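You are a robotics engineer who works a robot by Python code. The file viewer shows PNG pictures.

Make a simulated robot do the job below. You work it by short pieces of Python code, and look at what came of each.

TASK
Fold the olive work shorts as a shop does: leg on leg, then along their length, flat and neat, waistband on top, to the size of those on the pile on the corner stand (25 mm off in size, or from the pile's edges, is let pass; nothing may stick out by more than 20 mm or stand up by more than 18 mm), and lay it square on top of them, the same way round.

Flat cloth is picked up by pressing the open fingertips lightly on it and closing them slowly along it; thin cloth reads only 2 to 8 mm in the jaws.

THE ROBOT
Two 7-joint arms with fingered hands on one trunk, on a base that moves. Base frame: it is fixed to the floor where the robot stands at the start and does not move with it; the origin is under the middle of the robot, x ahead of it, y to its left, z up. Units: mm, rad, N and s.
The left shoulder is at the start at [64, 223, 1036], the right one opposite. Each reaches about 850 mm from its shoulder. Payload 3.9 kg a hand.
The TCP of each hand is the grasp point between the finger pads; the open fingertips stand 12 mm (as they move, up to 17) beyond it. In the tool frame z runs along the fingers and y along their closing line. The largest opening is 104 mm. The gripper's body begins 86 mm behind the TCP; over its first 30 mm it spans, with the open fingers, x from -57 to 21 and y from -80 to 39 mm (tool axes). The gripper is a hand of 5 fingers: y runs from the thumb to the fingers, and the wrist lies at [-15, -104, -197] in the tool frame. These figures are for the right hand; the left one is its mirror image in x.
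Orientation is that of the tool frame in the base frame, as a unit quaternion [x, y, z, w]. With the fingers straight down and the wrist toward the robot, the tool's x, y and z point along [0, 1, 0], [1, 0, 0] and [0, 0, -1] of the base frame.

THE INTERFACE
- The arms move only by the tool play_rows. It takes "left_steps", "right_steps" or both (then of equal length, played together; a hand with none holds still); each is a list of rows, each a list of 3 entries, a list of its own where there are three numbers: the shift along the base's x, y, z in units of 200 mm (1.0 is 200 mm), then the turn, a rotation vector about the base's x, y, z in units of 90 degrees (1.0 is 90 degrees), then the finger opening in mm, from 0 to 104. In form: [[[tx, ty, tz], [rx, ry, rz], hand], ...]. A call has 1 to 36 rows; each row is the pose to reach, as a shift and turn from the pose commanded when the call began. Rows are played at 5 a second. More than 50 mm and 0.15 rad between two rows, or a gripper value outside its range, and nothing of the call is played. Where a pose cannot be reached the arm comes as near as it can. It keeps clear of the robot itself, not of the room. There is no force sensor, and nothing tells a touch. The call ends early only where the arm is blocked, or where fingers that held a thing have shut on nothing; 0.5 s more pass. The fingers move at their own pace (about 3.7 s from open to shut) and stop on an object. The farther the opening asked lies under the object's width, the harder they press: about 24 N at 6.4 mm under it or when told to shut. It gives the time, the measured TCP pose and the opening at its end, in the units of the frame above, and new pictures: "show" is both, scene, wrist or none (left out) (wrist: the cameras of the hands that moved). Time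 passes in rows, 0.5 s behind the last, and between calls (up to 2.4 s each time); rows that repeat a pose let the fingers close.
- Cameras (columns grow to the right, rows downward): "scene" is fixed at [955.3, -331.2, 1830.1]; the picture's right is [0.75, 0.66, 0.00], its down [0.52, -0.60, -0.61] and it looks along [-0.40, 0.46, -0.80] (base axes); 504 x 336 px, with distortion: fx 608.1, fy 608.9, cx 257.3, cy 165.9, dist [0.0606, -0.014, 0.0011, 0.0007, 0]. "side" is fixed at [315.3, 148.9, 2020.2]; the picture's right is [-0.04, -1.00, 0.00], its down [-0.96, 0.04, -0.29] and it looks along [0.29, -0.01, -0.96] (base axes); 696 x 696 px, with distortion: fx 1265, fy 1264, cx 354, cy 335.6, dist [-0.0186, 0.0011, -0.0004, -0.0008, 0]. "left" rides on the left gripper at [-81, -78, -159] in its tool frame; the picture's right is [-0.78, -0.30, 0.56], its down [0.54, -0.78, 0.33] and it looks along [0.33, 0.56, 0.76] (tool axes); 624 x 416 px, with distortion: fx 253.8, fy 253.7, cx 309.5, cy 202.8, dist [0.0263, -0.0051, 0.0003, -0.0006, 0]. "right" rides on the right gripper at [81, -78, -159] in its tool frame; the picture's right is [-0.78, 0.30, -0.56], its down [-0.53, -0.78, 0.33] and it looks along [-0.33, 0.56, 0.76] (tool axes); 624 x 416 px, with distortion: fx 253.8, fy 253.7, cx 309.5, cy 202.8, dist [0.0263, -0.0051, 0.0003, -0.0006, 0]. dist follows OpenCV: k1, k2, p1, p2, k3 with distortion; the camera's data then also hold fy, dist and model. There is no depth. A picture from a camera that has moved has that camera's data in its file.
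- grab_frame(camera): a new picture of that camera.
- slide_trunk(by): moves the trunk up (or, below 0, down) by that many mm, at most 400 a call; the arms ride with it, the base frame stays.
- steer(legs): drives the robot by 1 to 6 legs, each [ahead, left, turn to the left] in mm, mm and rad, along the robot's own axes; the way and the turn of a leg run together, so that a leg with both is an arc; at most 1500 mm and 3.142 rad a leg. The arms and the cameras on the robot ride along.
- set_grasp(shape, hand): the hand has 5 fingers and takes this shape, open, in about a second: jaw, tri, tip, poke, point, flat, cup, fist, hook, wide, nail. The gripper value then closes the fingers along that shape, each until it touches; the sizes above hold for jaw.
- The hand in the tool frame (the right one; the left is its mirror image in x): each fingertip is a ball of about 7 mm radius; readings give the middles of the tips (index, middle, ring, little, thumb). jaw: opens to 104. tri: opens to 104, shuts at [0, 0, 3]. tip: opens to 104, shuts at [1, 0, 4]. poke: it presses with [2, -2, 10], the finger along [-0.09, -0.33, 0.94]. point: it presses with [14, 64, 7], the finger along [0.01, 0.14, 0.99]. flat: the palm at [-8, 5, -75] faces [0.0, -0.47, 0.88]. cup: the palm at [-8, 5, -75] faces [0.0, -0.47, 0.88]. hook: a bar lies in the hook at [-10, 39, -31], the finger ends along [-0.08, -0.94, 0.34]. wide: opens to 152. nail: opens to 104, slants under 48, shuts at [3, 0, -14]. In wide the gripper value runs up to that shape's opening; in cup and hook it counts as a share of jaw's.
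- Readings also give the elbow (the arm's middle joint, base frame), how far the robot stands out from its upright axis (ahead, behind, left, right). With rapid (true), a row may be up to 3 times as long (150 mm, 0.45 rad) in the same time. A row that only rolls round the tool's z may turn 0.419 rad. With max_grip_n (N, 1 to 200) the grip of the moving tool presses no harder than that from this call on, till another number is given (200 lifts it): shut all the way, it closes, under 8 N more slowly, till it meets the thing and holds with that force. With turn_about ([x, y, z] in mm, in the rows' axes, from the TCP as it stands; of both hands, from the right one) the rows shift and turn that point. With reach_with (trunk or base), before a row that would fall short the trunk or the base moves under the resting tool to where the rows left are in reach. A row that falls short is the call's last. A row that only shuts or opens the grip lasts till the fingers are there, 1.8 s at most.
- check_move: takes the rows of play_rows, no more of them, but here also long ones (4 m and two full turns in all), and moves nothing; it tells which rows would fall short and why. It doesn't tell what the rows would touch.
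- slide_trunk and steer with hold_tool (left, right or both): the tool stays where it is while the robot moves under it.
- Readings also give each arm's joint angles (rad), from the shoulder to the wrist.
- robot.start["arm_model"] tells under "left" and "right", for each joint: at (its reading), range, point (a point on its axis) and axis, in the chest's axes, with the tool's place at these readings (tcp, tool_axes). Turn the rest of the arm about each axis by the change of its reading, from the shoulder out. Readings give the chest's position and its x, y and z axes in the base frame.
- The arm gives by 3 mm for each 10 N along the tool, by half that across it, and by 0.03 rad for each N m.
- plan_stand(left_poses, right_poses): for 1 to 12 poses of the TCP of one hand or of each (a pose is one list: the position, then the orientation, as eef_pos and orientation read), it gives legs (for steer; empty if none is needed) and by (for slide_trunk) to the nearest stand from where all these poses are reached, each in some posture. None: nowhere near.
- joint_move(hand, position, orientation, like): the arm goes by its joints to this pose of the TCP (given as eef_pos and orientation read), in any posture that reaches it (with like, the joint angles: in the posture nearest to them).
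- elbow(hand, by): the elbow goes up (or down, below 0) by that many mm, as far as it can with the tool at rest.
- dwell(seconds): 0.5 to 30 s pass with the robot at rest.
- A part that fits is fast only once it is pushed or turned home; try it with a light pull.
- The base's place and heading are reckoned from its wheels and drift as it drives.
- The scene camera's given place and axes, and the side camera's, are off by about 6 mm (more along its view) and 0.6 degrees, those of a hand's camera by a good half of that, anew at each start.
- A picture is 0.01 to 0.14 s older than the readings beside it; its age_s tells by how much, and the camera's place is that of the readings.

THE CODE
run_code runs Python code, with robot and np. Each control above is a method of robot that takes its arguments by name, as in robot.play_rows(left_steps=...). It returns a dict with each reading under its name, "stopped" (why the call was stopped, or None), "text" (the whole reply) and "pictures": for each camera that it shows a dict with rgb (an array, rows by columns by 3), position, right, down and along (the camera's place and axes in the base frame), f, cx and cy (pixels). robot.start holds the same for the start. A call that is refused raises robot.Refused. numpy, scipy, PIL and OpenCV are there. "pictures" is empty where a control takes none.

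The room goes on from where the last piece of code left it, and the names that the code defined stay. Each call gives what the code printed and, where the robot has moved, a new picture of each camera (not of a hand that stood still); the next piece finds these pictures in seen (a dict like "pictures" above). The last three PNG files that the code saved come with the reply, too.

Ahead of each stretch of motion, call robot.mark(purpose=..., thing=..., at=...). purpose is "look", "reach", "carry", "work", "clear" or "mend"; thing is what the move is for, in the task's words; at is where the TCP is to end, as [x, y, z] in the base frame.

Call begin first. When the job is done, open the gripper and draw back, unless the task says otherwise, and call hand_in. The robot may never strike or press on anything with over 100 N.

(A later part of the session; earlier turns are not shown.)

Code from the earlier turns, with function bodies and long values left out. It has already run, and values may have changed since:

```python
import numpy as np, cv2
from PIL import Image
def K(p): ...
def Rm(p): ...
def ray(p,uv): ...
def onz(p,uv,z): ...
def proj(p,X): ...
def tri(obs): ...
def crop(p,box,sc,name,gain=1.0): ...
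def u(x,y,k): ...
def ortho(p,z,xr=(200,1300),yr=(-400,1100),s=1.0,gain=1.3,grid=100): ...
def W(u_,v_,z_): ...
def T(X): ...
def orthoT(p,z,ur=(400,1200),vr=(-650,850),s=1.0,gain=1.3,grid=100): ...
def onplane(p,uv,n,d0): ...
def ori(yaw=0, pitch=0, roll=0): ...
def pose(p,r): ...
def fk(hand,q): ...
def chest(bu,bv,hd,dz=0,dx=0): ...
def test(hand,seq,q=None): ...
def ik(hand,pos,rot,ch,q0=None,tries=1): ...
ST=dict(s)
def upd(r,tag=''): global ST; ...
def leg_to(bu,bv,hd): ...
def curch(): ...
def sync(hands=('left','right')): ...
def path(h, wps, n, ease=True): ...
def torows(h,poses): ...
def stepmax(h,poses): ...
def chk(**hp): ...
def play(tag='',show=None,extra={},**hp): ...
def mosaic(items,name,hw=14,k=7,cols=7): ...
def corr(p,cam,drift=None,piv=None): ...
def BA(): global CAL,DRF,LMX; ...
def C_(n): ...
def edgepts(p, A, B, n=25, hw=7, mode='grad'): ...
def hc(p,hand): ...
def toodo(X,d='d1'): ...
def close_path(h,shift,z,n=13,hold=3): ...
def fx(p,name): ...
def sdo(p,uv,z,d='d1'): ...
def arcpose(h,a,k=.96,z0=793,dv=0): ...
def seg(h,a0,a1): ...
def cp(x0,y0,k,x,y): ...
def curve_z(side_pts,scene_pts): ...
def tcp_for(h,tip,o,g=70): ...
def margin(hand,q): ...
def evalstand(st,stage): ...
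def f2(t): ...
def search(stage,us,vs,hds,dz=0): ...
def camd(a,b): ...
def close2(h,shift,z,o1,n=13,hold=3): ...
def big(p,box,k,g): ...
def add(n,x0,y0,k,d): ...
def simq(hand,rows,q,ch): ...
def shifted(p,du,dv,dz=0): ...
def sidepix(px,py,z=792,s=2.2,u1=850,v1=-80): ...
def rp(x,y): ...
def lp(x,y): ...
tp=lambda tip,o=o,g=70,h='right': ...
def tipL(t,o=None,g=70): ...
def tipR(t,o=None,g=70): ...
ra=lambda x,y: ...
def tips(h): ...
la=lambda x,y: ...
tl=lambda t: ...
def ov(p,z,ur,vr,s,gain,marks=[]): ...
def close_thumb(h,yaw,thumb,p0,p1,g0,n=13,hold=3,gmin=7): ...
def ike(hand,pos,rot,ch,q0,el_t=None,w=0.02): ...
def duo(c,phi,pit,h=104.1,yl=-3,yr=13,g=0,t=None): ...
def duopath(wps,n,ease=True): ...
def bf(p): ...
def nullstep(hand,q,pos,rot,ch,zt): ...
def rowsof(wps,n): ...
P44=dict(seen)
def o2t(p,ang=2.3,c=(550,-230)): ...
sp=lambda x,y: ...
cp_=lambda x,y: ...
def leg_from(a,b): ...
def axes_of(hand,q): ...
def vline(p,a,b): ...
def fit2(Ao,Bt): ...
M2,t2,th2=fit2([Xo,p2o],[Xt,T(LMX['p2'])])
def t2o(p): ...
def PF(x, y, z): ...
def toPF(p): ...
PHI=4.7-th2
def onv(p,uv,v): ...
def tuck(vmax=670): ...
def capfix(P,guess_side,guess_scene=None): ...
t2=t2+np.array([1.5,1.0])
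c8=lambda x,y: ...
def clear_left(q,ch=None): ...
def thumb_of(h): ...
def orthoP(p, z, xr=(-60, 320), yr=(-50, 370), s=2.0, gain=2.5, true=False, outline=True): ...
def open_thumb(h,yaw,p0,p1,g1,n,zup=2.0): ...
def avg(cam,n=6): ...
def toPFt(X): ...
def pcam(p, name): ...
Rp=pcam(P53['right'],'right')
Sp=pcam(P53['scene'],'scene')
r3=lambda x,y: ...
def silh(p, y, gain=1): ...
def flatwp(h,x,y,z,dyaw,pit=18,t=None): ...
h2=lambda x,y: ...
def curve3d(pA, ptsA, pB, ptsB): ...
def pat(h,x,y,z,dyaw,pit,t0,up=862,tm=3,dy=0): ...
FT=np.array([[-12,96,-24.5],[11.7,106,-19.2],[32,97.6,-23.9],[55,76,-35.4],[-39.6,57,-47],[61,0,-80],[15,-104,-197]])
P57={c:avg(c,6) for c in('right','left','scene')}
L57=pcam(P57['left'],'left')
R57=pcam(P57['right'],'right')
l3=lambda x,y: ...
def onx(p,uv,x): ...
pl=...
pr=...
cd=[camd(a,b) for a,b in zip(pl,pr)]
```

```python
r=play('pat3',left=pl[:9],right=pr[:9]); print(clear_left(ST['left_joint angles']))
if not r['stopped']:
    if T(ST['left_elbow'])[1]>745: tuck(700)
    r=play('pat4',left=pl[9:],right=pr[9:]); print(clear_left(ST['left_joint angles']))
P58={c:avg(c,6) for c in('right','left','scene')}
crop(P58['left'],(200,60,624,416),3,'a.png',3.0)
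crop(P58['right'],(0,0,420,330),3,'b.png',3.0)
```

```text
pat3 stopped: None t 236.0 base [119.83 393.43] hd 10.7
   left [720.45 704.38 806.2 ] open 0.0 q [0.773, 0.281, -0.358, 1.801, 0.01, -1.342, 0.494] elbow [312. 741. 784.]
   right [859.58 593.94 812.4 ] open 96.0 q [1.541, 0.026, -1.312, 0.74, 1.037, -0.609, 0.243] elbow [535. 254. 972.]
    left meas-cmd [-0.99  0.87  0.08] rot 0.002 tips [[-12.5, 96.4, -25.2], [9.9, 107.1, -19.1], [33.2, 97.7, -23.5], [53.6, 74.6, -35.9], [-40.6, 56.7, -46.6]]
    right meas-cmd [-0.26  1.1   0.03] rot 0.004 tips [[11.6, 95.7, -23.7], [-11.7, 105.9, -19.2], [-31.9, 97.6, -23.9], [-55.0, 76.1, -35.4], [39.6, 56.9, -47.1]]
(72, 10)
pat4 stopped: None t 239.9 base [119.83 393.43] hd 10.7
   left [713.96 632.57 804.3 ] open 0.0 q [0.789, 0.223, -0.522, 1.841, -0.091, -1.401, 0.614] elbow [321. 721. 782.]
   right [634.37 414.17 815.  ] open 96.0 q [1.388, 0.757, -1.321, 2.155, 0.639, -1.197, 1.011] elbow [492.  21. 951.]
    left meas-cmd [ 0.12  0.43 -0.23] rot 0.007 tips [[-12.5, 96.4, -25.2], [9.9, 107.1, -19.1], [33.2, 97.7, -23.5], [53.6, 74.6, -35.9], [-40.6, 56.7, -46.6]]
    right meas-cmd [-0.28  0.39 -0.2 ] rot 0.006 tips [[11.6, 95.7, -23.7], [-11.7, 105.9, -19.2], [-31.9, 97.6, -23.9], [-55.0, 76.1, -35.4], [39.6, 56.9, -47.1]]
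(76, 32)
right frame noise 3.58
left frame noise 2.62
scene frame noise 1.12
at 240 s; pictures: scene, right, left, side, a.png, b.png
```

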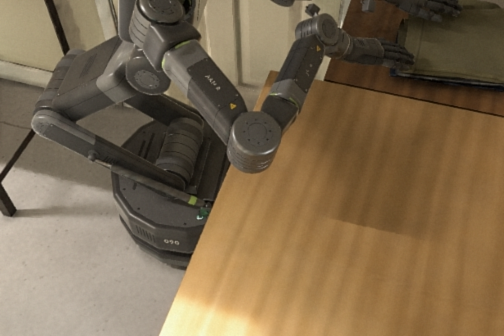

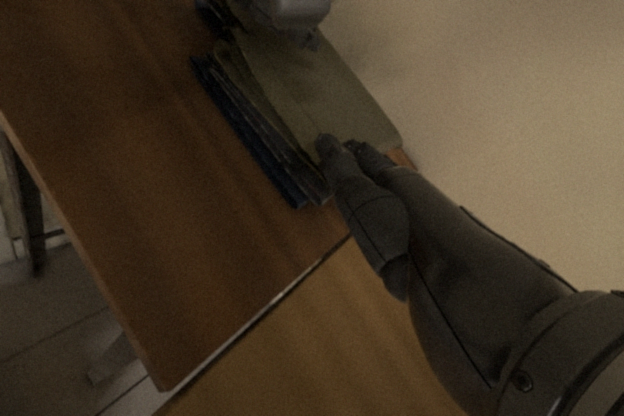

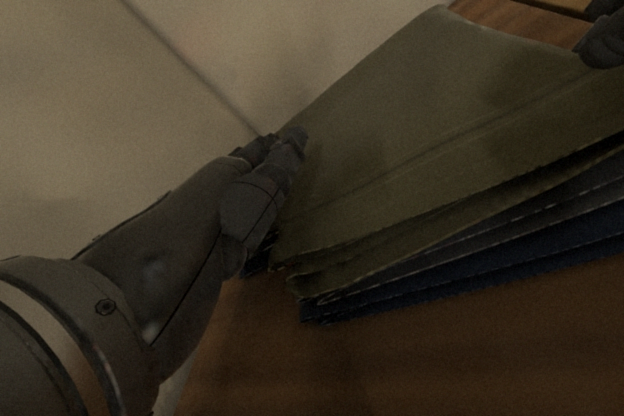

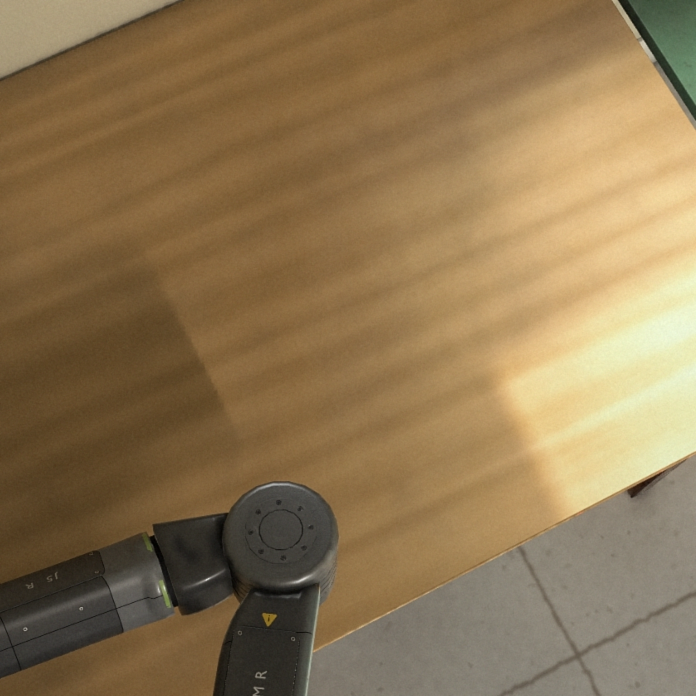

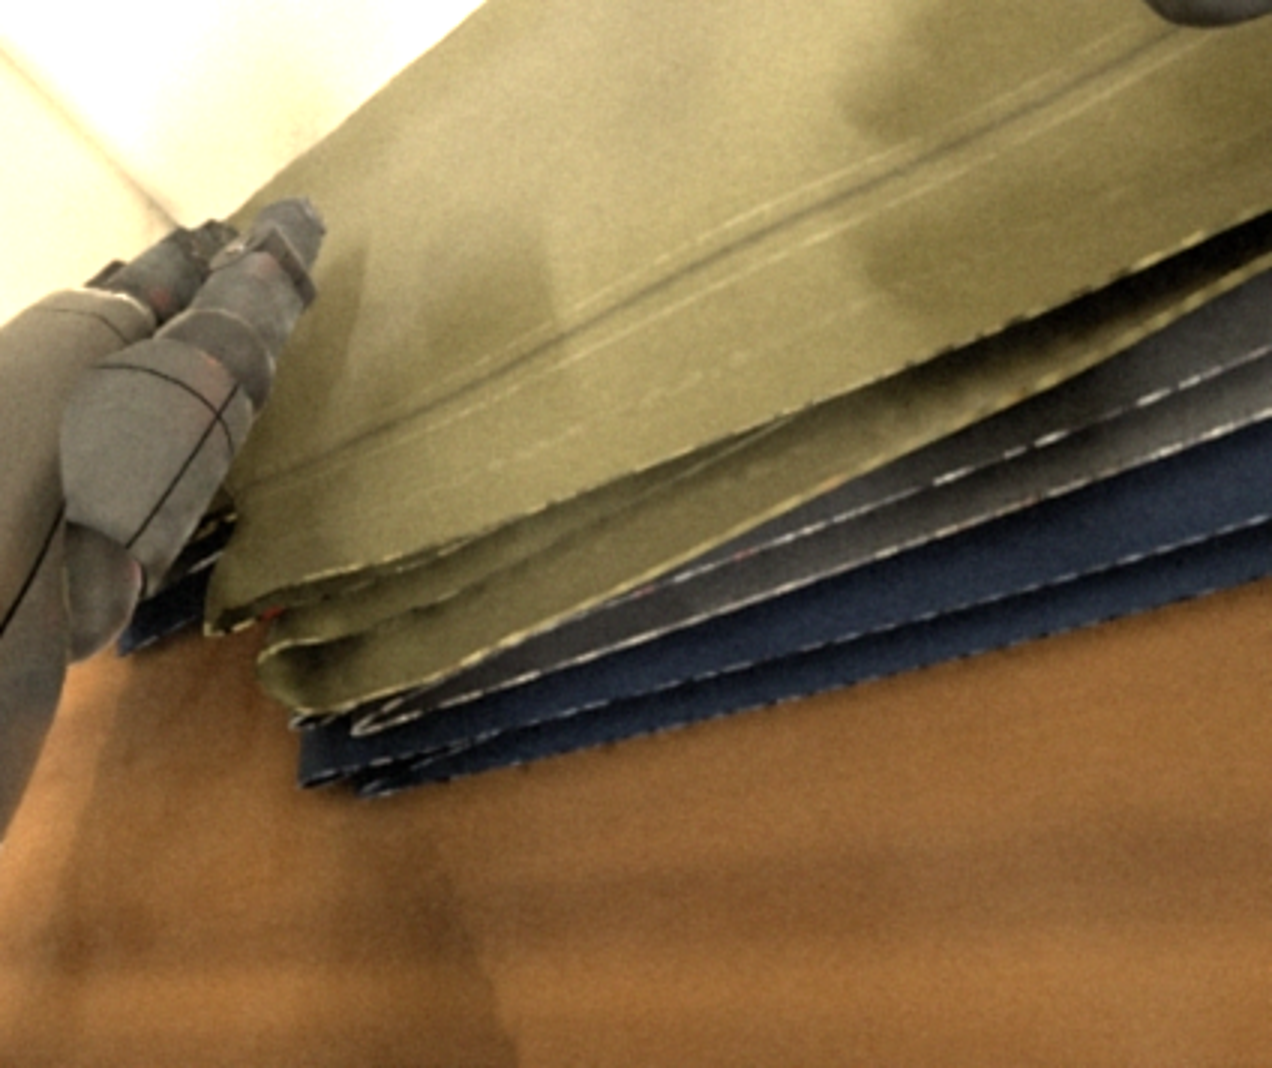

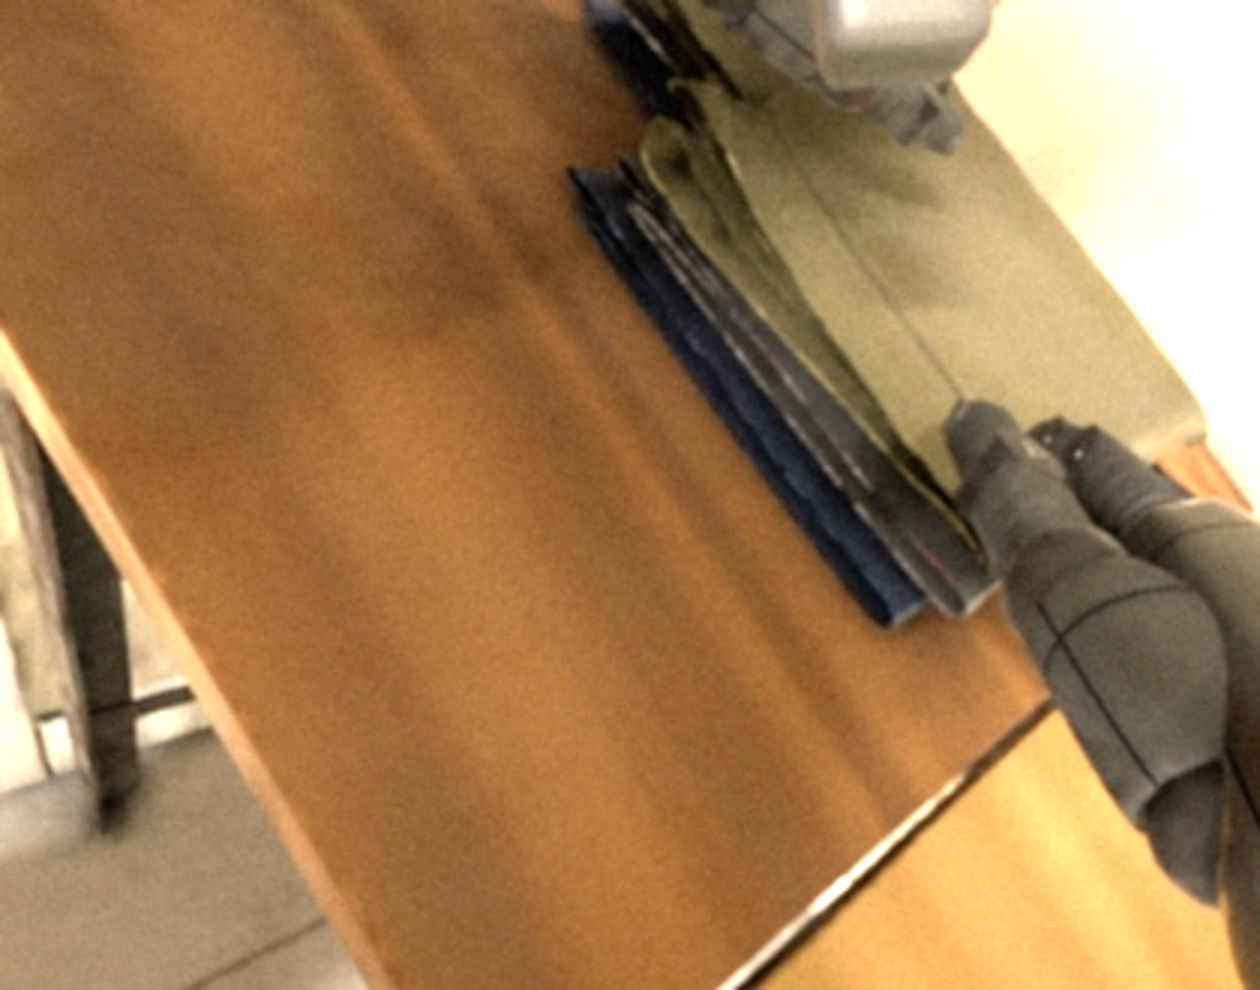

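```python
pl=path('left',[flatwp('left',128,200,845,8,23,1.5),flatwp('left',128,205,826,8,23,4),flatwp('left',128,205,826,8,23,5),flatwp('left',120,198,858,8,23,7),
   flatwp('left',62,160,856,6,24,10),flatwp('left',58,163,836,6,24,12),flatwp('left',58,173,825,6,24,15),flatwp('left',58,176,823,6,24,16),flatwp('left',58,176,823,6,24,17),flatwp('left',60,176,868,6,22,20)],20,ease=False)
pr=path('right',[flatwp('right',15,0,838,28,12,2),flatwp('right',14,-1,823,28,12,4),flatwp('right',14,-1,823,28,12,17),flatwp('right',14,-4,868,28,12,20)],20,ease=False)
cd=[camd(a,b) for a,b in zip(pl,pr)]; print(cd)
for h,p in(('left',pl),('right',pr)): print(h,[(round(e),el.round().tolist(),round(q[1],2),round(q[3],2)) for e,q,el in simq(h,p,ST[h+'_joint angles'],curch())][::3])
c=chk(left=pl,right=pr)
```

```text
[161, 166, 168, 169, 169, 163, 154, 133, 103, 87, 89, 92, 95, 99, 103, 106, 106, 107, 109, 108]
left [(0, [312.0, 722.0, 777.0], np.float64(0.23), np.float64(1.83)), (0, [299.0, 725.0, 769.0], np.float64(0.25), np.float64(1.8)), (0, [311.0, 722.0, 776.0], np.float64(0.24), np.float64(1.87)), (0, [282.0, 712.0, 756.0], np.float64(0.23), np.float64(2.06)), (0, [263.0, 718.0, 749.0], np.float64(0.25), np.float64(2.05)), (0, [255.0, 726.0, 748.0], np.float64(0.28), np.float64(2.05)), (0, [272.0, 724.0, 755.0], np.float64(0.27), np.float64(2.07))]
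right [(0, [490.0, 17.0, 945.0], np.float64(0.77), np.float64(2.17)), (0, [483.0, 13.0, 933.0], np.float64(0.78), np.float64(2.17)), (0, [483.0, 13.0, 933.0], np.float64(0.78), np.float64(2.17)), (0, [483.0, 13.0, 933.0], np.float64(0.78), np.float64(2.17)), (0, [483.0, 13.0, 933.0], np.float64(0.78), np.float64(2.17)), (0, [483.0, 13.0, 933.0], np.float64(0.78), np.float64(2.17)), (0, [487.0, 12.0, 946.0], np.float64(0.78), np.float64(2.19))]
{'left': (np.float64(30.3), 0.013), 'right': (np.float64(19.6), 0.0)}
every row is in reach
left fingertips at the last pose, as now bent (base frame): [[423.0, 851.0, 869.0], [419.0, 876.0, 868.0], [398.0, 889.0, 869.0], [365.0, 890.0, 872.0], [404.0, 802.0, 875.0]]
right fingertips at the last pose, as now bent (base frame): [[445.0, 703.0, 871.0], [471.0, 700.0, 868.0], [483.0, 681.0, 871.0], [491.0, 649.0, 878.0], [399.0, 681.0, 885.0]]
at 240 s; pictures: scene, side
```

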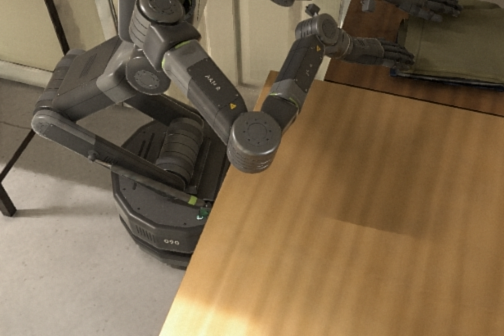

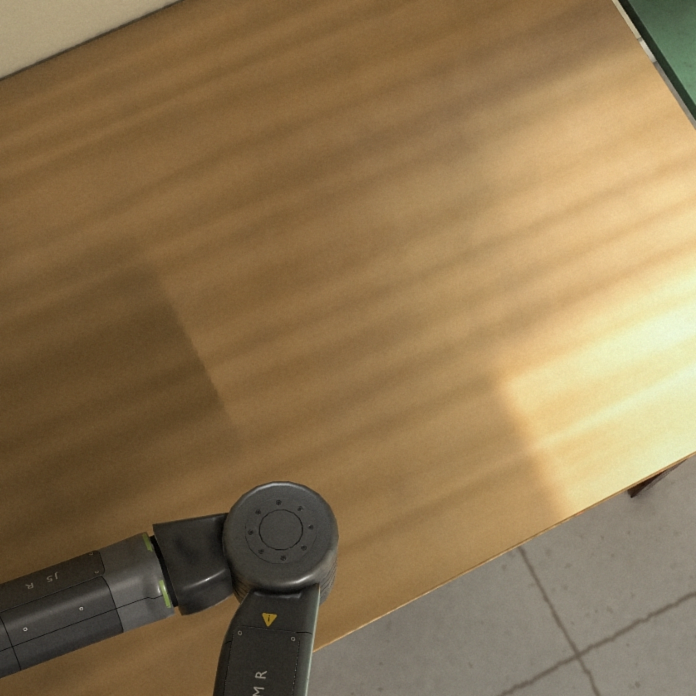

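```python
robot.mark(purpose='work',thing='pat the waistband of the olive work shorts flat',at=pl[16][0].tolist())
r=play('pat5',left=pl,right=pr); print(clear_left(ST['left_joint angles']))
P59={c:avg(c,6) for c in('right','left','scene')}
crop(P59['left'],(200,0,624,330),3,'a.png',3.0)
crop(P59['right'],(120,0,460,260),4,'b.png',3.0)
Image.fromarray(big(P59['scene'],(370,0,504,100),8,2.8)).save('c.png')
```

```text
pat5 stopped: None t 244.4 base [119.87 393.52] hd 10.7
   left [647.28 605.07 810.2 ] open 96.0 q [0.677, 0.248, -0.562, 2.101, -0.124, -1.541, 0.627] elbow [289. 723. 763.]
   right [622.96 405.3  826.8 ] open 96.0 q [1.408, 0.791, -1.311, 2.211, 0.668, -1.223, 1.023] elbow [488.  11. 958.]
    left meas-cmd [-0.89  0.66 -0.33] rot 0.007 tips [[-11.2, 96.1, -24.2], [11.1, 105.7, -19.7], [33.2, 97.7, -23.5], [53.6, 74.6, -35.9], [-40.0, 56.5, -47.1]]
    right meas-cmd [-0.84  1.02 -0.4 ] rot 0.006 tips [[11.6, 95.7, -23.7], [-11.7, 105.9, -19.2], [-31.9, 97.6, -23.9], [-55.0, 76.1, -35.4], [39.6, 56.9, -47.1]]
(87, 29)
right frame noise 2.69
left frame noise 2.73
scene frame noise 1.12
at 244 s; pictures: scene, right, left, side, a.png, b.png, c.png
```

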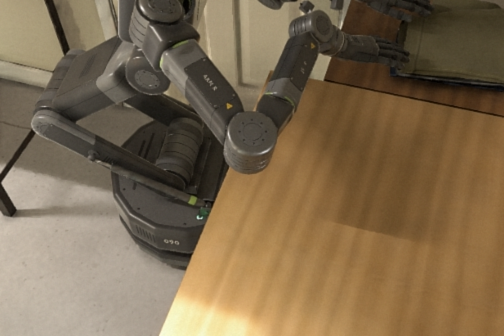

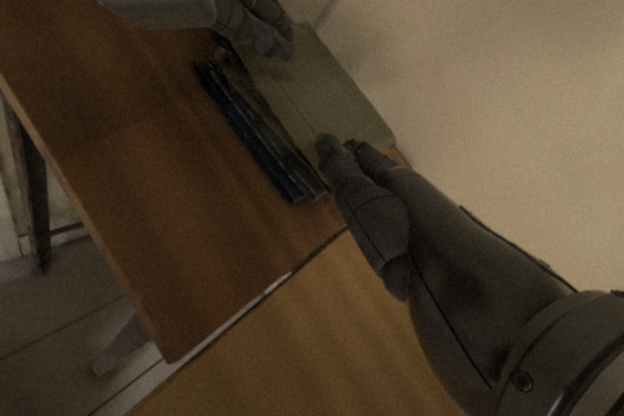

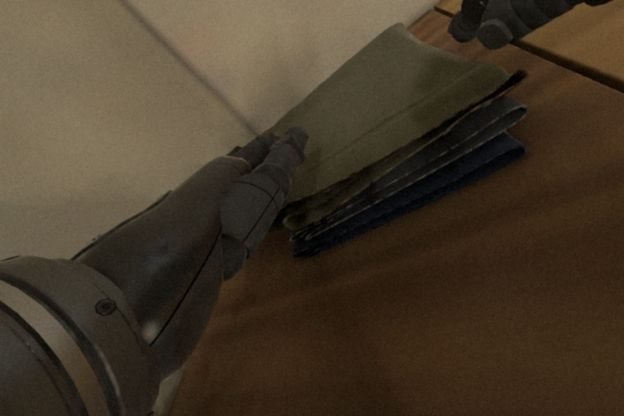

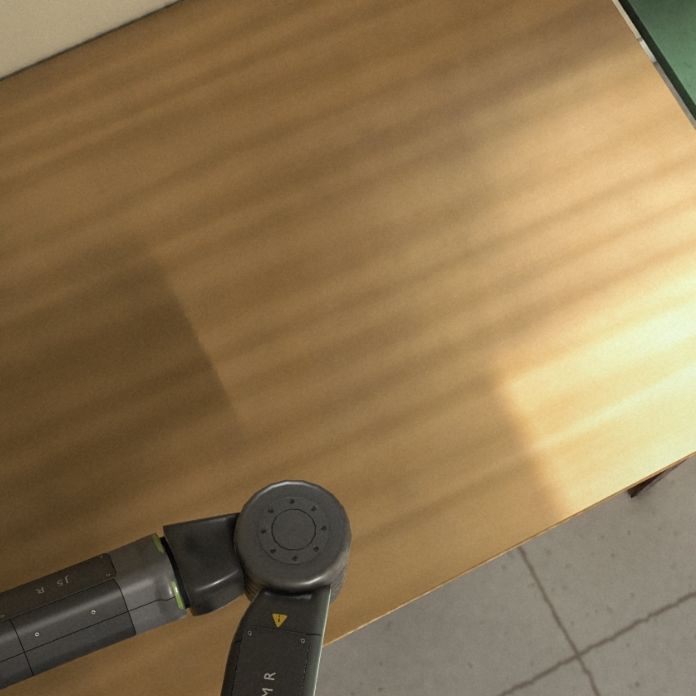

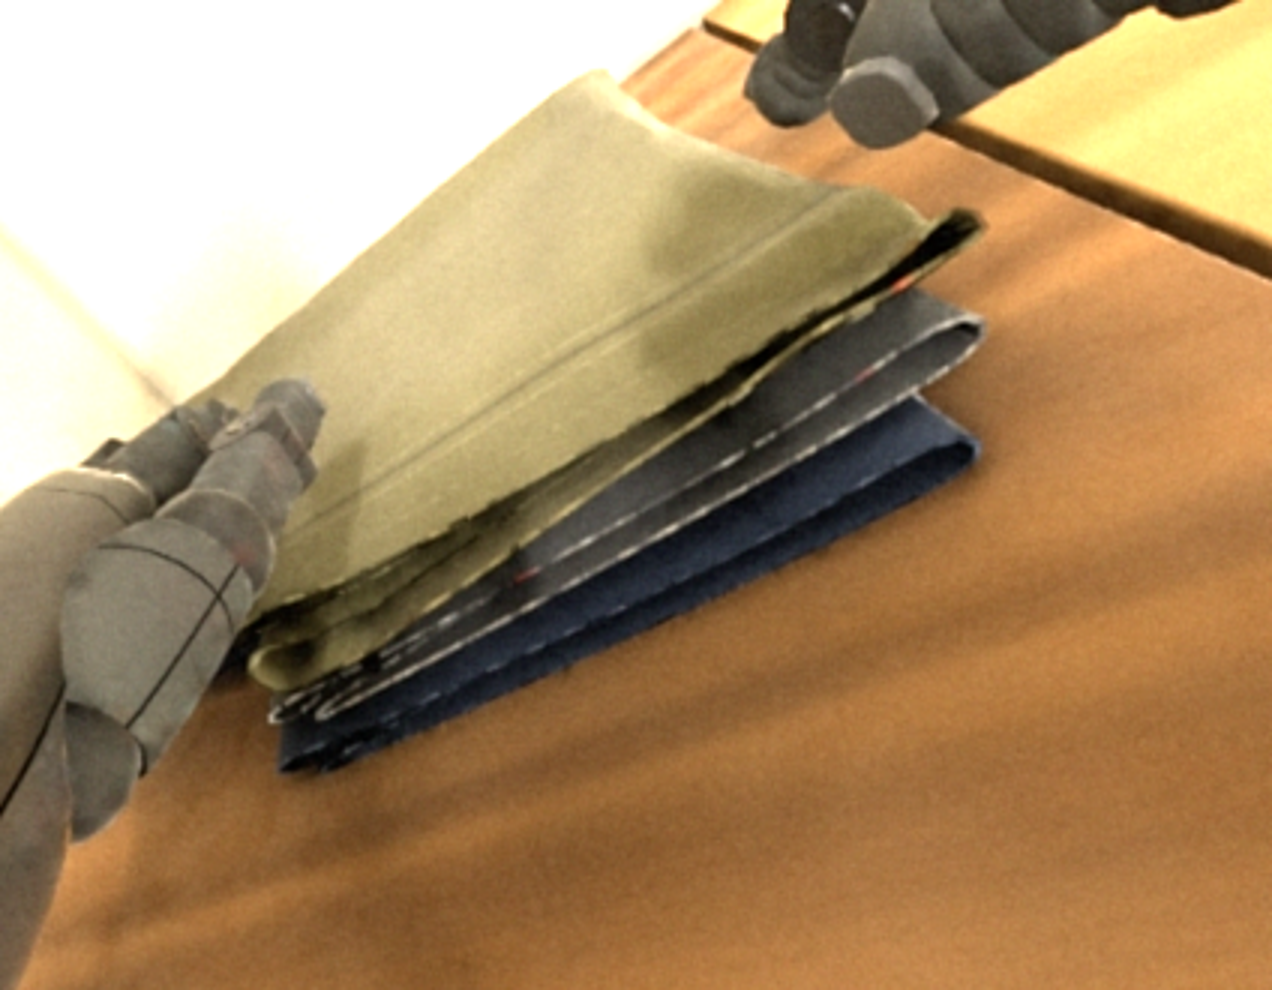

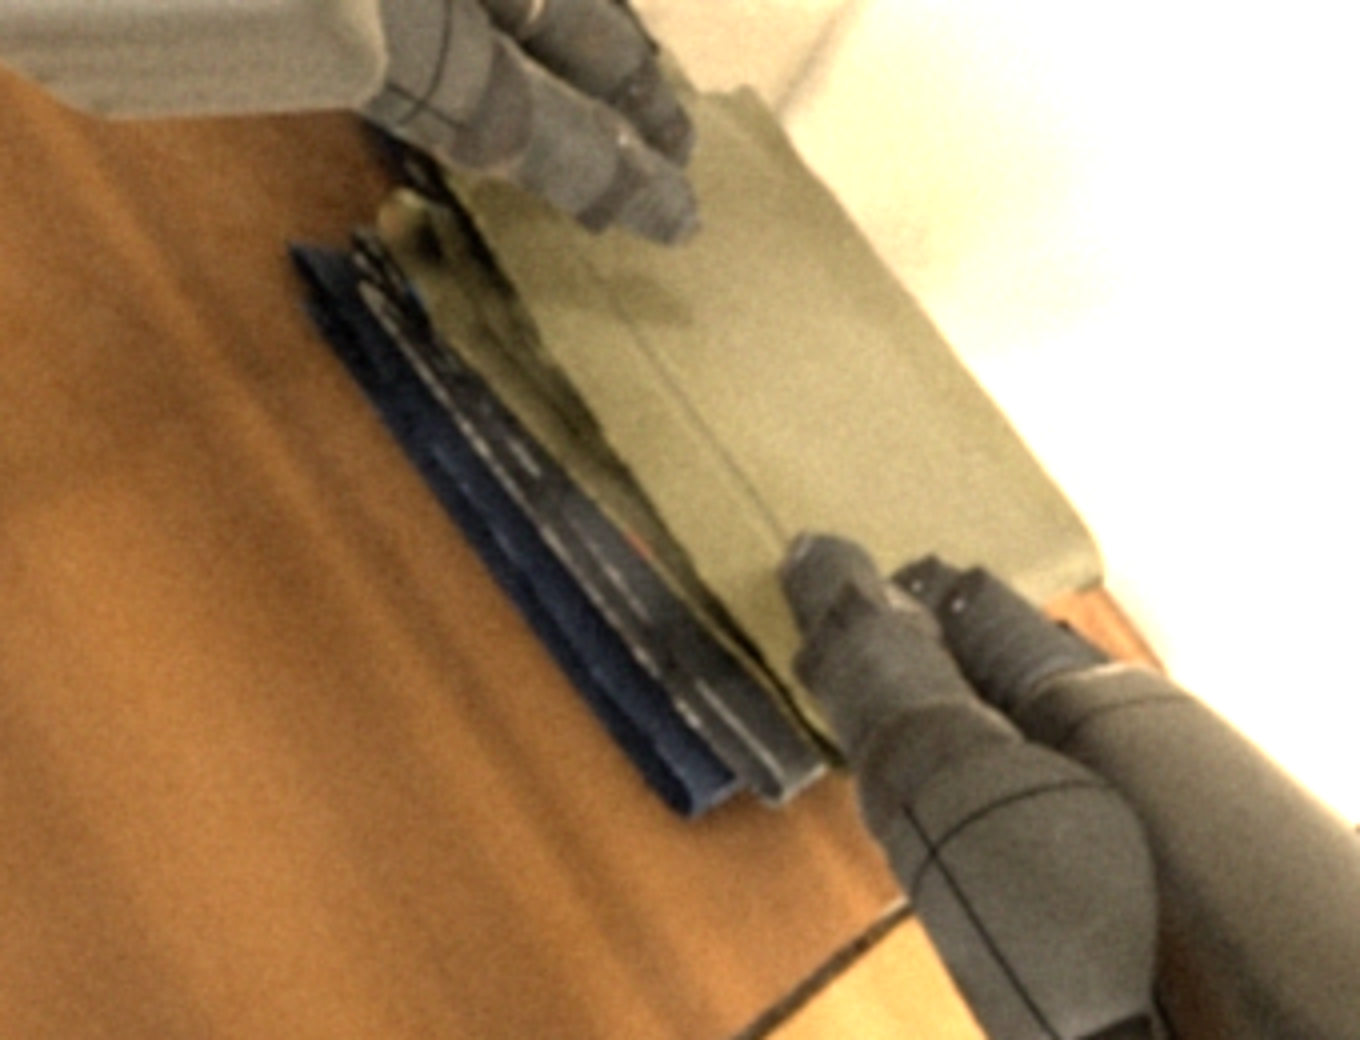

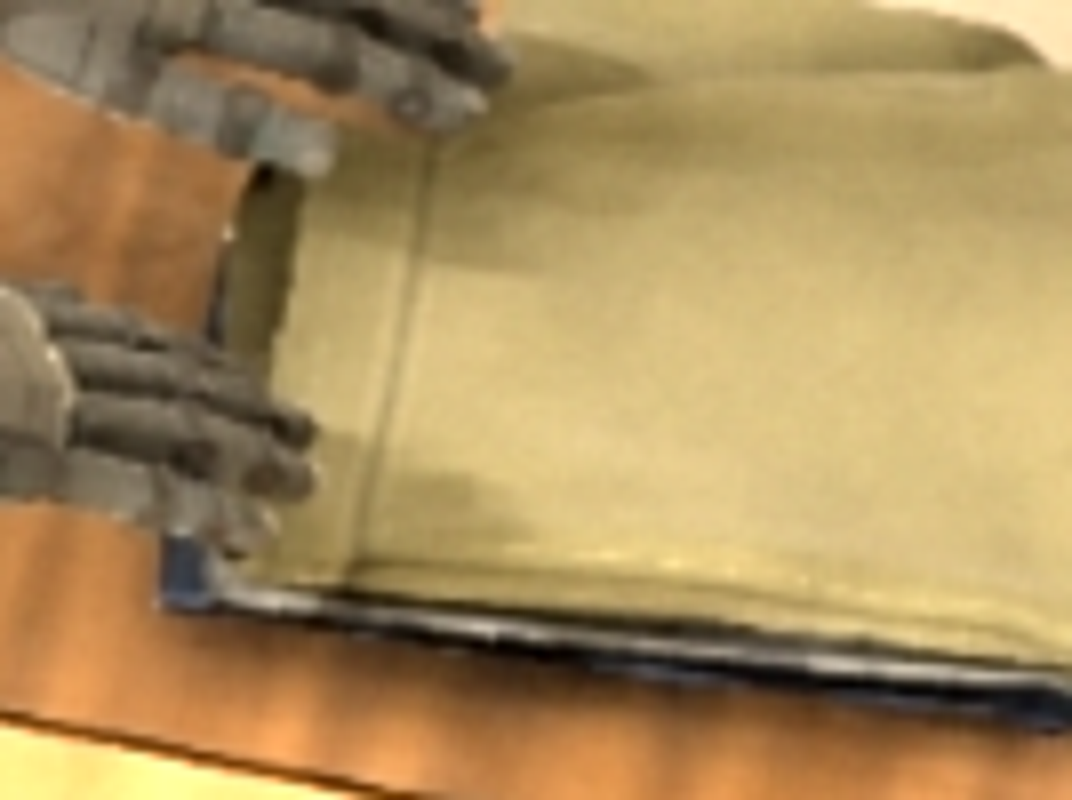

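```python
pl=path('left',[flatwp('left',40,150,965,6,18)],8)
pr=path('right',[(tuple(PF(35,-30,945)),ori(PHI+30,-3),104.)],8)
cd=[camd(a,b) for a,b in zip(pl,pr)]; print(cd)
for h,p in(('left',pl),('right',pr)):
    s=simq(h,p,ST[h+'_joint angles'],curch()); print(h,[(round(e),el.round().tolist(),round(q[5],2),round(q[3],2)) for e,q,el in s][::2])
    if h=='left': print([clear_left(q) for e,q,el in s])
print([toPF(T(p+o.apply([-11.7,106,-19]))).round().tolist() for p,o,g in pr][::2])
c=chk(left=pl,right=pr)
```

```text
[99, 88, 81, 80, 89, 103, 116, 127]
left [(0, [296.0, 720.0, 766.0], np.float64(-1.56), np.float64(2.1)), (0, [317.0, 712.0, 776.0], np.float64(-1.68), np.float64(2.13)), (0, [343.0, 701.0, 792.0], np.float64(-1.81), np.float64(2.15)), (0, [365.0, 691.0, 809.0], np.float64(-1.92), np.float64(2.15))]
[(85, 31), (83, 34), (81, 39), (78, 45), (75, 51), (72, 57), (71, 62), (69, 66)]
right [(0, [495.0, 16.0, 965.0], np.float64(-1.23), np.float64(2.16)), (0, [511.0, 36.0, 987.0], np.float64(-1.27), np.float64(2.0)), (0, [527.0, 66.0, 1012.0], np.float64(-1.33), np.float64(1.77)), (0, [538.0, 96.0, 1035.0], np.float64(-1.39), np.float64(1.55))]
[[24.0, -3.0, 875.0], [56.0, 2.0, 899.0], [94.0, 7.0, 928.0], [124.0, 11.0, 951.0]]
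{'left': (np.float64(17.3), 0.011), 'right': (np.float64(26.1), 0.042)}
every row is in reach
left fingertips at the last pose, as now bent (base frame): [[420.0, 819.0, 966.0], [415.0, 844.0, 966.0], [394.0, 856.0, 967.0], [361.0, 858.0, 971.0], [400.0, 769.0, 976.0]]
right fingertips at the last pose, as now bent (base frame): [[540.0, 778.0, 964.0], [565.0, 775.0, 958.0], [579.0, 758.0, 964.0], [589.0, 729.0, 977.0], [497.0, 759.0, 989.0]]
at 244 s; pictures: scene, side
```

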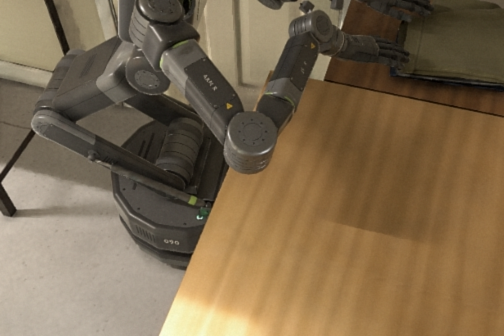

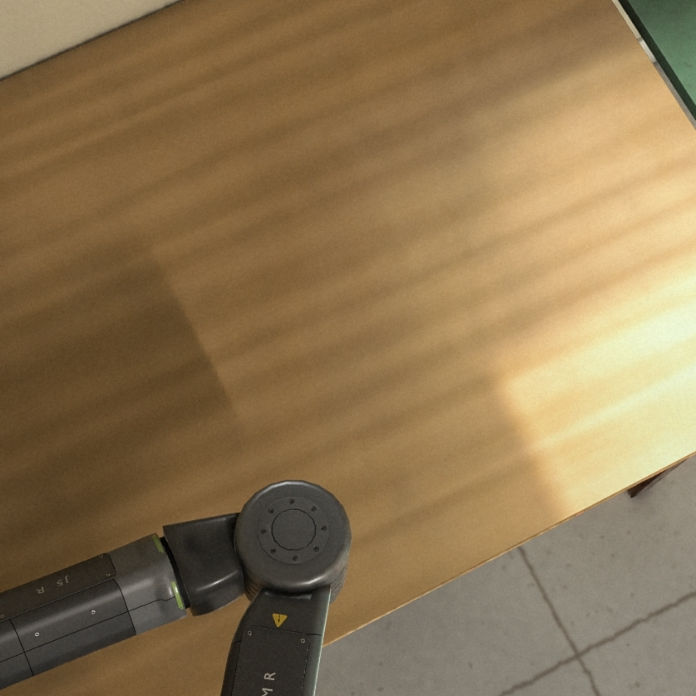

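```python
pl=path('left',[flatwp('left',-35,178,925,4,22)],8)
pr=path('right',[(tuple(PF(70,-30,950)),ori(PHI+30,-3),104.)],8)
cd=[camd(a,b) for a,b in zip(pl,pr)]; print(cd)
s=simq('left',pl,ST['left_joint angles'],curch()); print([(round(e),el.round().tolist(),round(q[5],2),round(q[3],2),clear_left(q)) for e,q,el in s][1::2])
c=chk(left=pl,right=pr)
if min(cd)>65 and 'every row' in c['text']:
    robot.mark(purpose='clear',thing='folded olive work shorts',at=pr[-1][0].tolist())
    r=play('clear',left=pl,right=pr); print(clear_left(ST['left_joint angles']))
    P60={c:avg(c,8) for c in('right','left','scene')}
    crop(P60['right'],(0,0,380,360),3,'a.png',3.0)
    Image.fromarray(orthoP(hc(P60['right'],'right'),824,s=2.6,gain=3.0)).save('b.png')
    Image.fromarray(big(P60['scene'],(370,0,504,100),8,2.8)).save('c.png')
```

```text
[99, 96, 109, 137, 174, 211, 242, 264]
[(0, [286.0, 724.0, 762.0], np.float64(-1.59), np.float64(2.17), (87, 26)), (0, [283.0, 727.0, 761.0], np.float64(-1.69), np.float64(2.29), (87, 23)), (0, [284.0, 727.0, 762.0], np.float64(-1.8), np.float64(2.4), (87, 23)), (0, [287.0, 726.0, 763.0], np.float64(-1.87), np.float64(2.47), (86, 24))]
{'left': (np.float64(17.6), 0.006), 'right': (np.float64(30.7), 0.042)}
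every row is in reach
left fingertips at the last pose, as now bent (base frame): [[340.0, 804.0, 925.0], [336.0, 829.0, 926.0], [316.0, 842.0, 926.0], [283.0, 845.0, 929.0], [318.0, 755.0, 932.0]]
right fingertips at the last pose, as now bent (base frame): [[570.0, 796.0, 969.0], [595.0, 794.0, 963.0], [609.0, 776.0, 969.0], [619.0, 747.0, 982.0], [527.0, 777.0, 994.0]]
clear stopped: None t 246.6 base [119.83 393.43] hd 10.7
   left [552.59 598.42 867.3 ] open 96.0 q [0.672, 0.253, -0.546, 2.477, -0.098, -1.885, 0.56] elbow [288. 724. 761.]
   right [770.83 433.78 950.1 ] open 96.0 q [1.784, 0.415, -1.218, 1.295, 1.265, -1.375, 0.391] elbow [ 545.  128. 1051.]
    left meas-cmd [-0.08  1.45 -0.23] rot 0.006 tips [[-11.2, 96.1, -24.2], [11.1, 105.7, -19.7], [33.2, 97.7, -23.5], [53.6, 74.6, -35.9], [-40.0, 56.5, -47.1]]
    right meas-cmd [-0.41  0.82  0.1 ] rot 0.005 tips [[11.6, 95.7, -23.7], [-11.7, 105.9, -19.2], [-31.9, 97.6, -23.9], [-55.0, 76.1, -35.4], [39.6, 56.9, -47.1]]
(87, 27)
right frame noise 4.28
left frame noise 3.56
scene frame noise 1.17
at 247 s; pictures: scene, right, left, side, a.png, b.png, c.png
```

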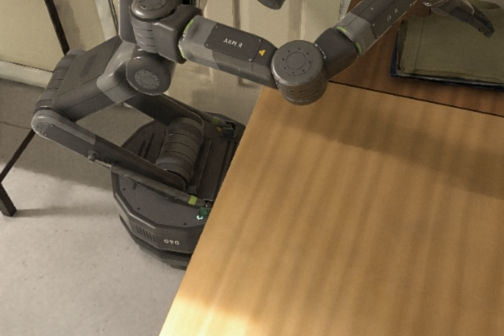

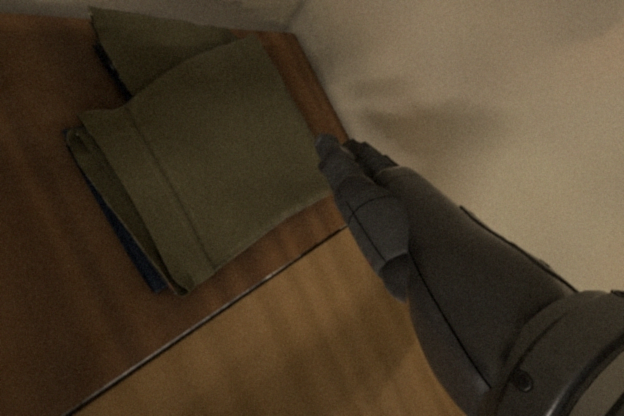

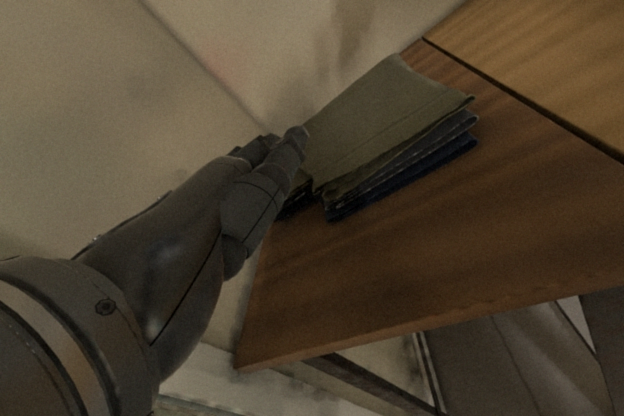

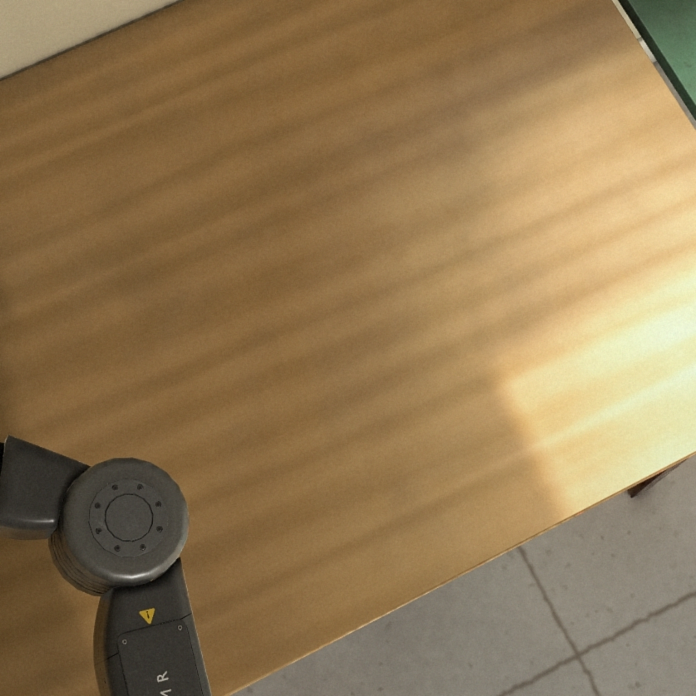

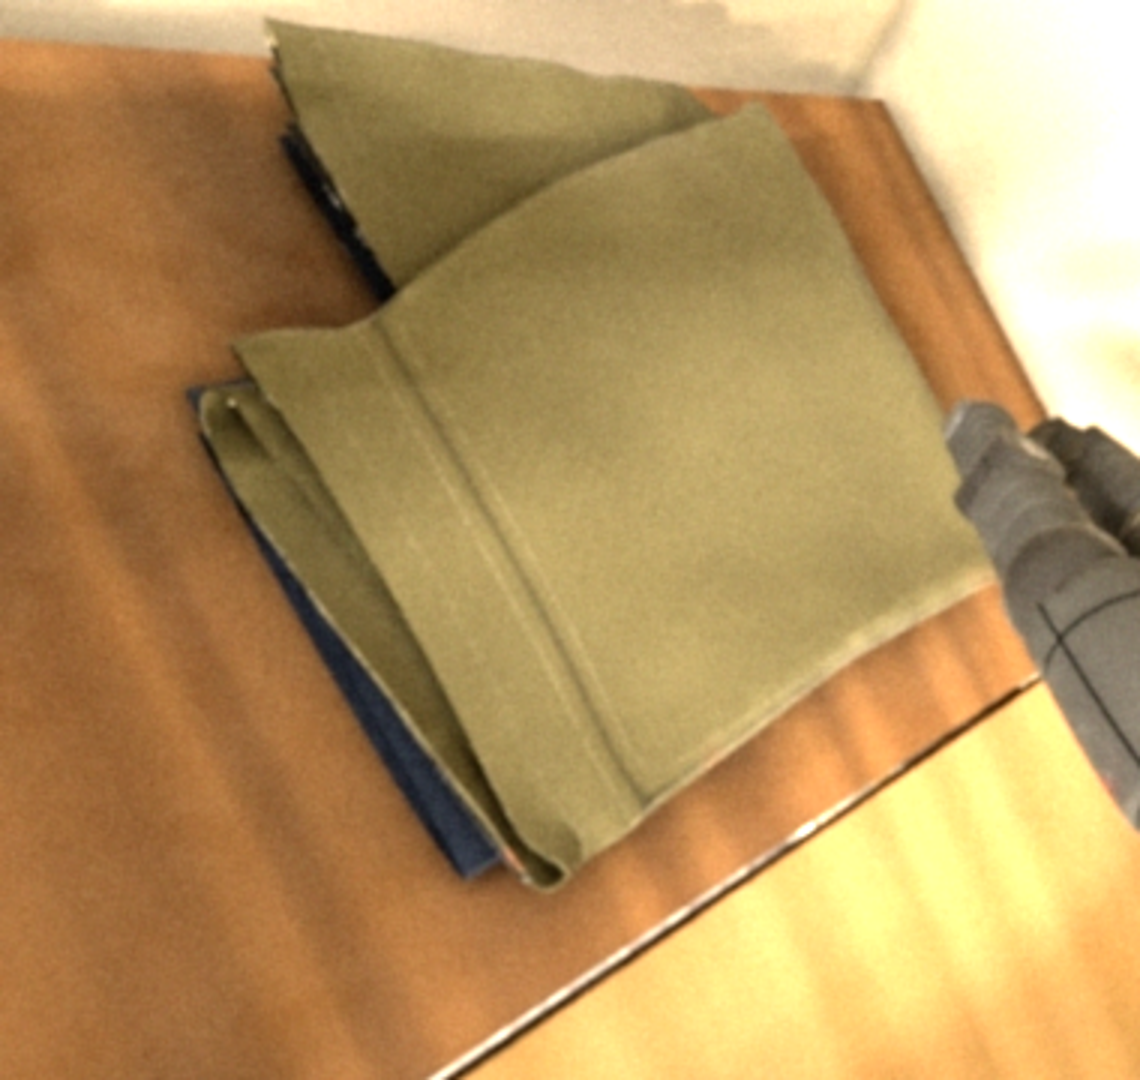

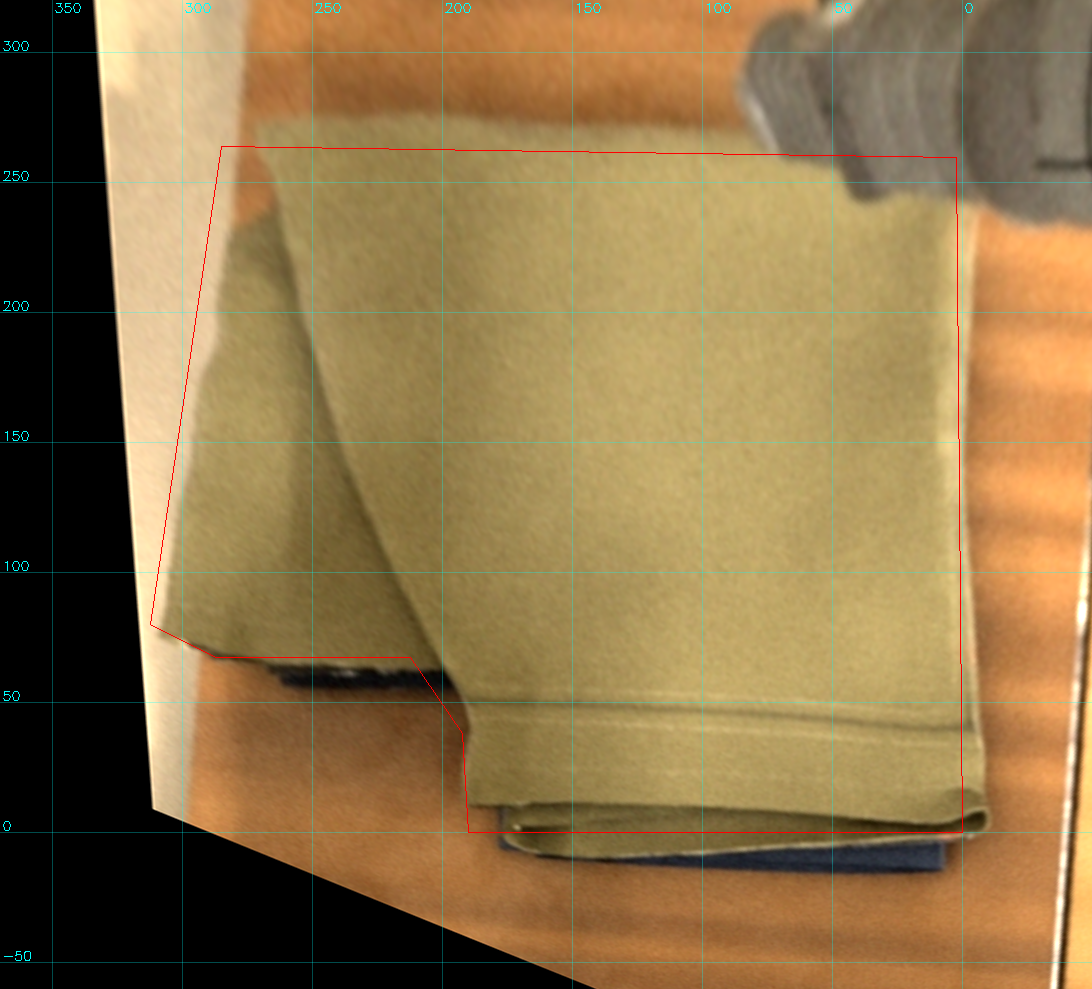

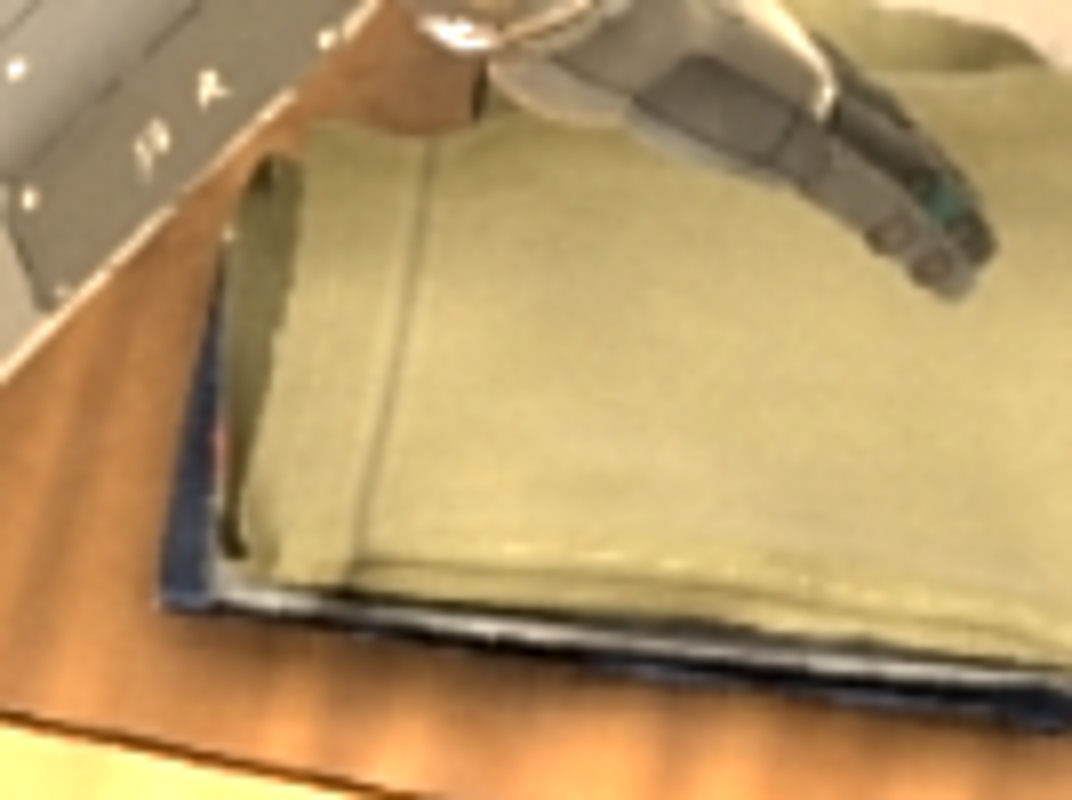

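```python
R60=pcam(P60['right'],'right'); S60=pcam(P60['scene'],'scene'); L60=pcam(P60['left'],'left'); L59=pcam(P59['left'],'left'); R59=pcam(P59['right'],'right'); S59=pcam(P59['scene'],'scene')
l59=lambda x,y:(200+(x+.5)/3-.5,(y+.5)/3-.5); r59=lambda x,y:(120+(x+.5)/4-.5,(y+.5)/4-.5)
def t_(nm,*o): X,e=tri(list(o)); print(nm,X.round(1),e)
t_('seam outer',(R60,r3(373,317)),(S60,c8(435,134)))
t_('top waist corner',(R60,r3(233,345)),(S60,c8(309,121)))
t_('centre curl',(R60,r3(555,885)),(L59,l59(972,218)))
t_('seam centre',(R60,r3(645,808)),(S60,c8(357,563)))
t_('nose outer tip',(R60,r3(757,102)),(R59,r59(743,86)))
t_('grey centre corner',(L59,l59(982,325)),(S60,c8(212,595)))
nose60=[r3(*p) for p in[(762,106),(795,155),(835,225),(885,315),(945,420)]]
print('nose R59',curve3d(R59,[r59(*p) for p in[(770,112),(820,180),(900,285),(980,395)]],R60,nose60))
print('nose L59',curve3d(L59,[l59(*p) for p in[(225,378),(320,290),(420,205),(480,160)]],R60,nose60))
hip60=[r3(*p) for p in[(373,317),(395,293),(470,237),(560,178),(640,143),(720,118),(757,102)]]
print('hip',curve3d(S59,[c8(*p) for p in[(520,110),(600,97),(700,78),(800,72),(900,72),(1000,70),(1060,68)]],R60,hip60))
leg60=[r3(*p) for p in[(267,18),(400,40),(520,58),(590,76),(680,86),(718,116)]]
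print('leg',curve3d(S59,[c8(*p) for p in[(870,2),(930,12),(1000,32),(1040,62)]],R60,leg60))
print('leg corner',[onz(R60,r3(267,18),z).round() for z in(815,825,835,845)])
for z in(820,830,840): print(z,proj(S59,onz(R60,r3(267,18),z)).round(1),proj(L60,onz(R60,r3(267,18),z)).round(1))
Image.fromarray(big(P59['scene'],(420,0,504,30),14,2.8)).save('c.png')
crop(P60['left'],(250,30,500,240),5,'a.png',3.0)
crop(P60['right'],(70,0,280,110),6,'b.png',3.2)
```

```text
seam outer [ 47.7 184.6 834.3] [0.2, 0.2]
top waist corner [  8.9 182.9 834.5] [0.4, 0.4]
centre curl [  4.7  -9.2 823.7] [0.5, 0.5]
seam centre [ 38.6  -4.8 824.5] [0.7, 0.7]
nose outer tip [263.6 267.1 830. ] [1.0, 1.0]
grey centre corner [ -0.4  -4.  803.5] [0.4, 0.4]
nose R59 [([264.0, 250.0, 832.0], np.float64(0.1)), ([267.0, 214.0, 830.0], np.float64(0.3)), ([264.0, 153.0, 830.0], np.float64(0.2)), ([263.0, 92.0, 828.0], np.float64(0.4))]
nose L59 [([268.0, 226.0, 830.0], np.float64(0.3)), ([260.0, 150.0, 834.0], np.float64(0.0)), ([256.0, 86.0, 835.0], np.float64(0.4)), ([251.0, 53.0, 834.0], np.float64(16.2))]
hip [([72.0, 197.0, 838.0], np.float64(0.3)), ([97.0, 210.0, 836.0], np.float64(0.2)), ([127.0, 222.0, 839.0], np.float64(0.1)), ([157.0, 234.0, 837.0], np.float64(0.1)), ([189.0, 245.0, 833.0], np.float64(0.2)), ([220.0, 252.0, 833.0], np.float64(0.1)), ([238.0, 256.0, 834.0], np.float64(0.1))]
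leg [([178.0, 273.0, 838.0], np.float64(0.0)), ([196.0, 268.0, 840.0], np.float64(0.1)), ([217.0, 262.0, 840.0], np.float64(0.0)), ([243.0, 306.0, 799.0], np.float64(0.0))]
leg corner [array([ 79., 318., 815.]), array([ 75., 308., 825.]), array([ 72., 298., 835.]), array([ 68., 287., 845.])]
820 [437.1  -8.6] [258.6 210.8]
830 [436.4  -9.6] [258.3 205.7]
840 [435.7 -10.5] [257.9 200.2]
at 247 s; pictures: c.png, a.png, b.png
```

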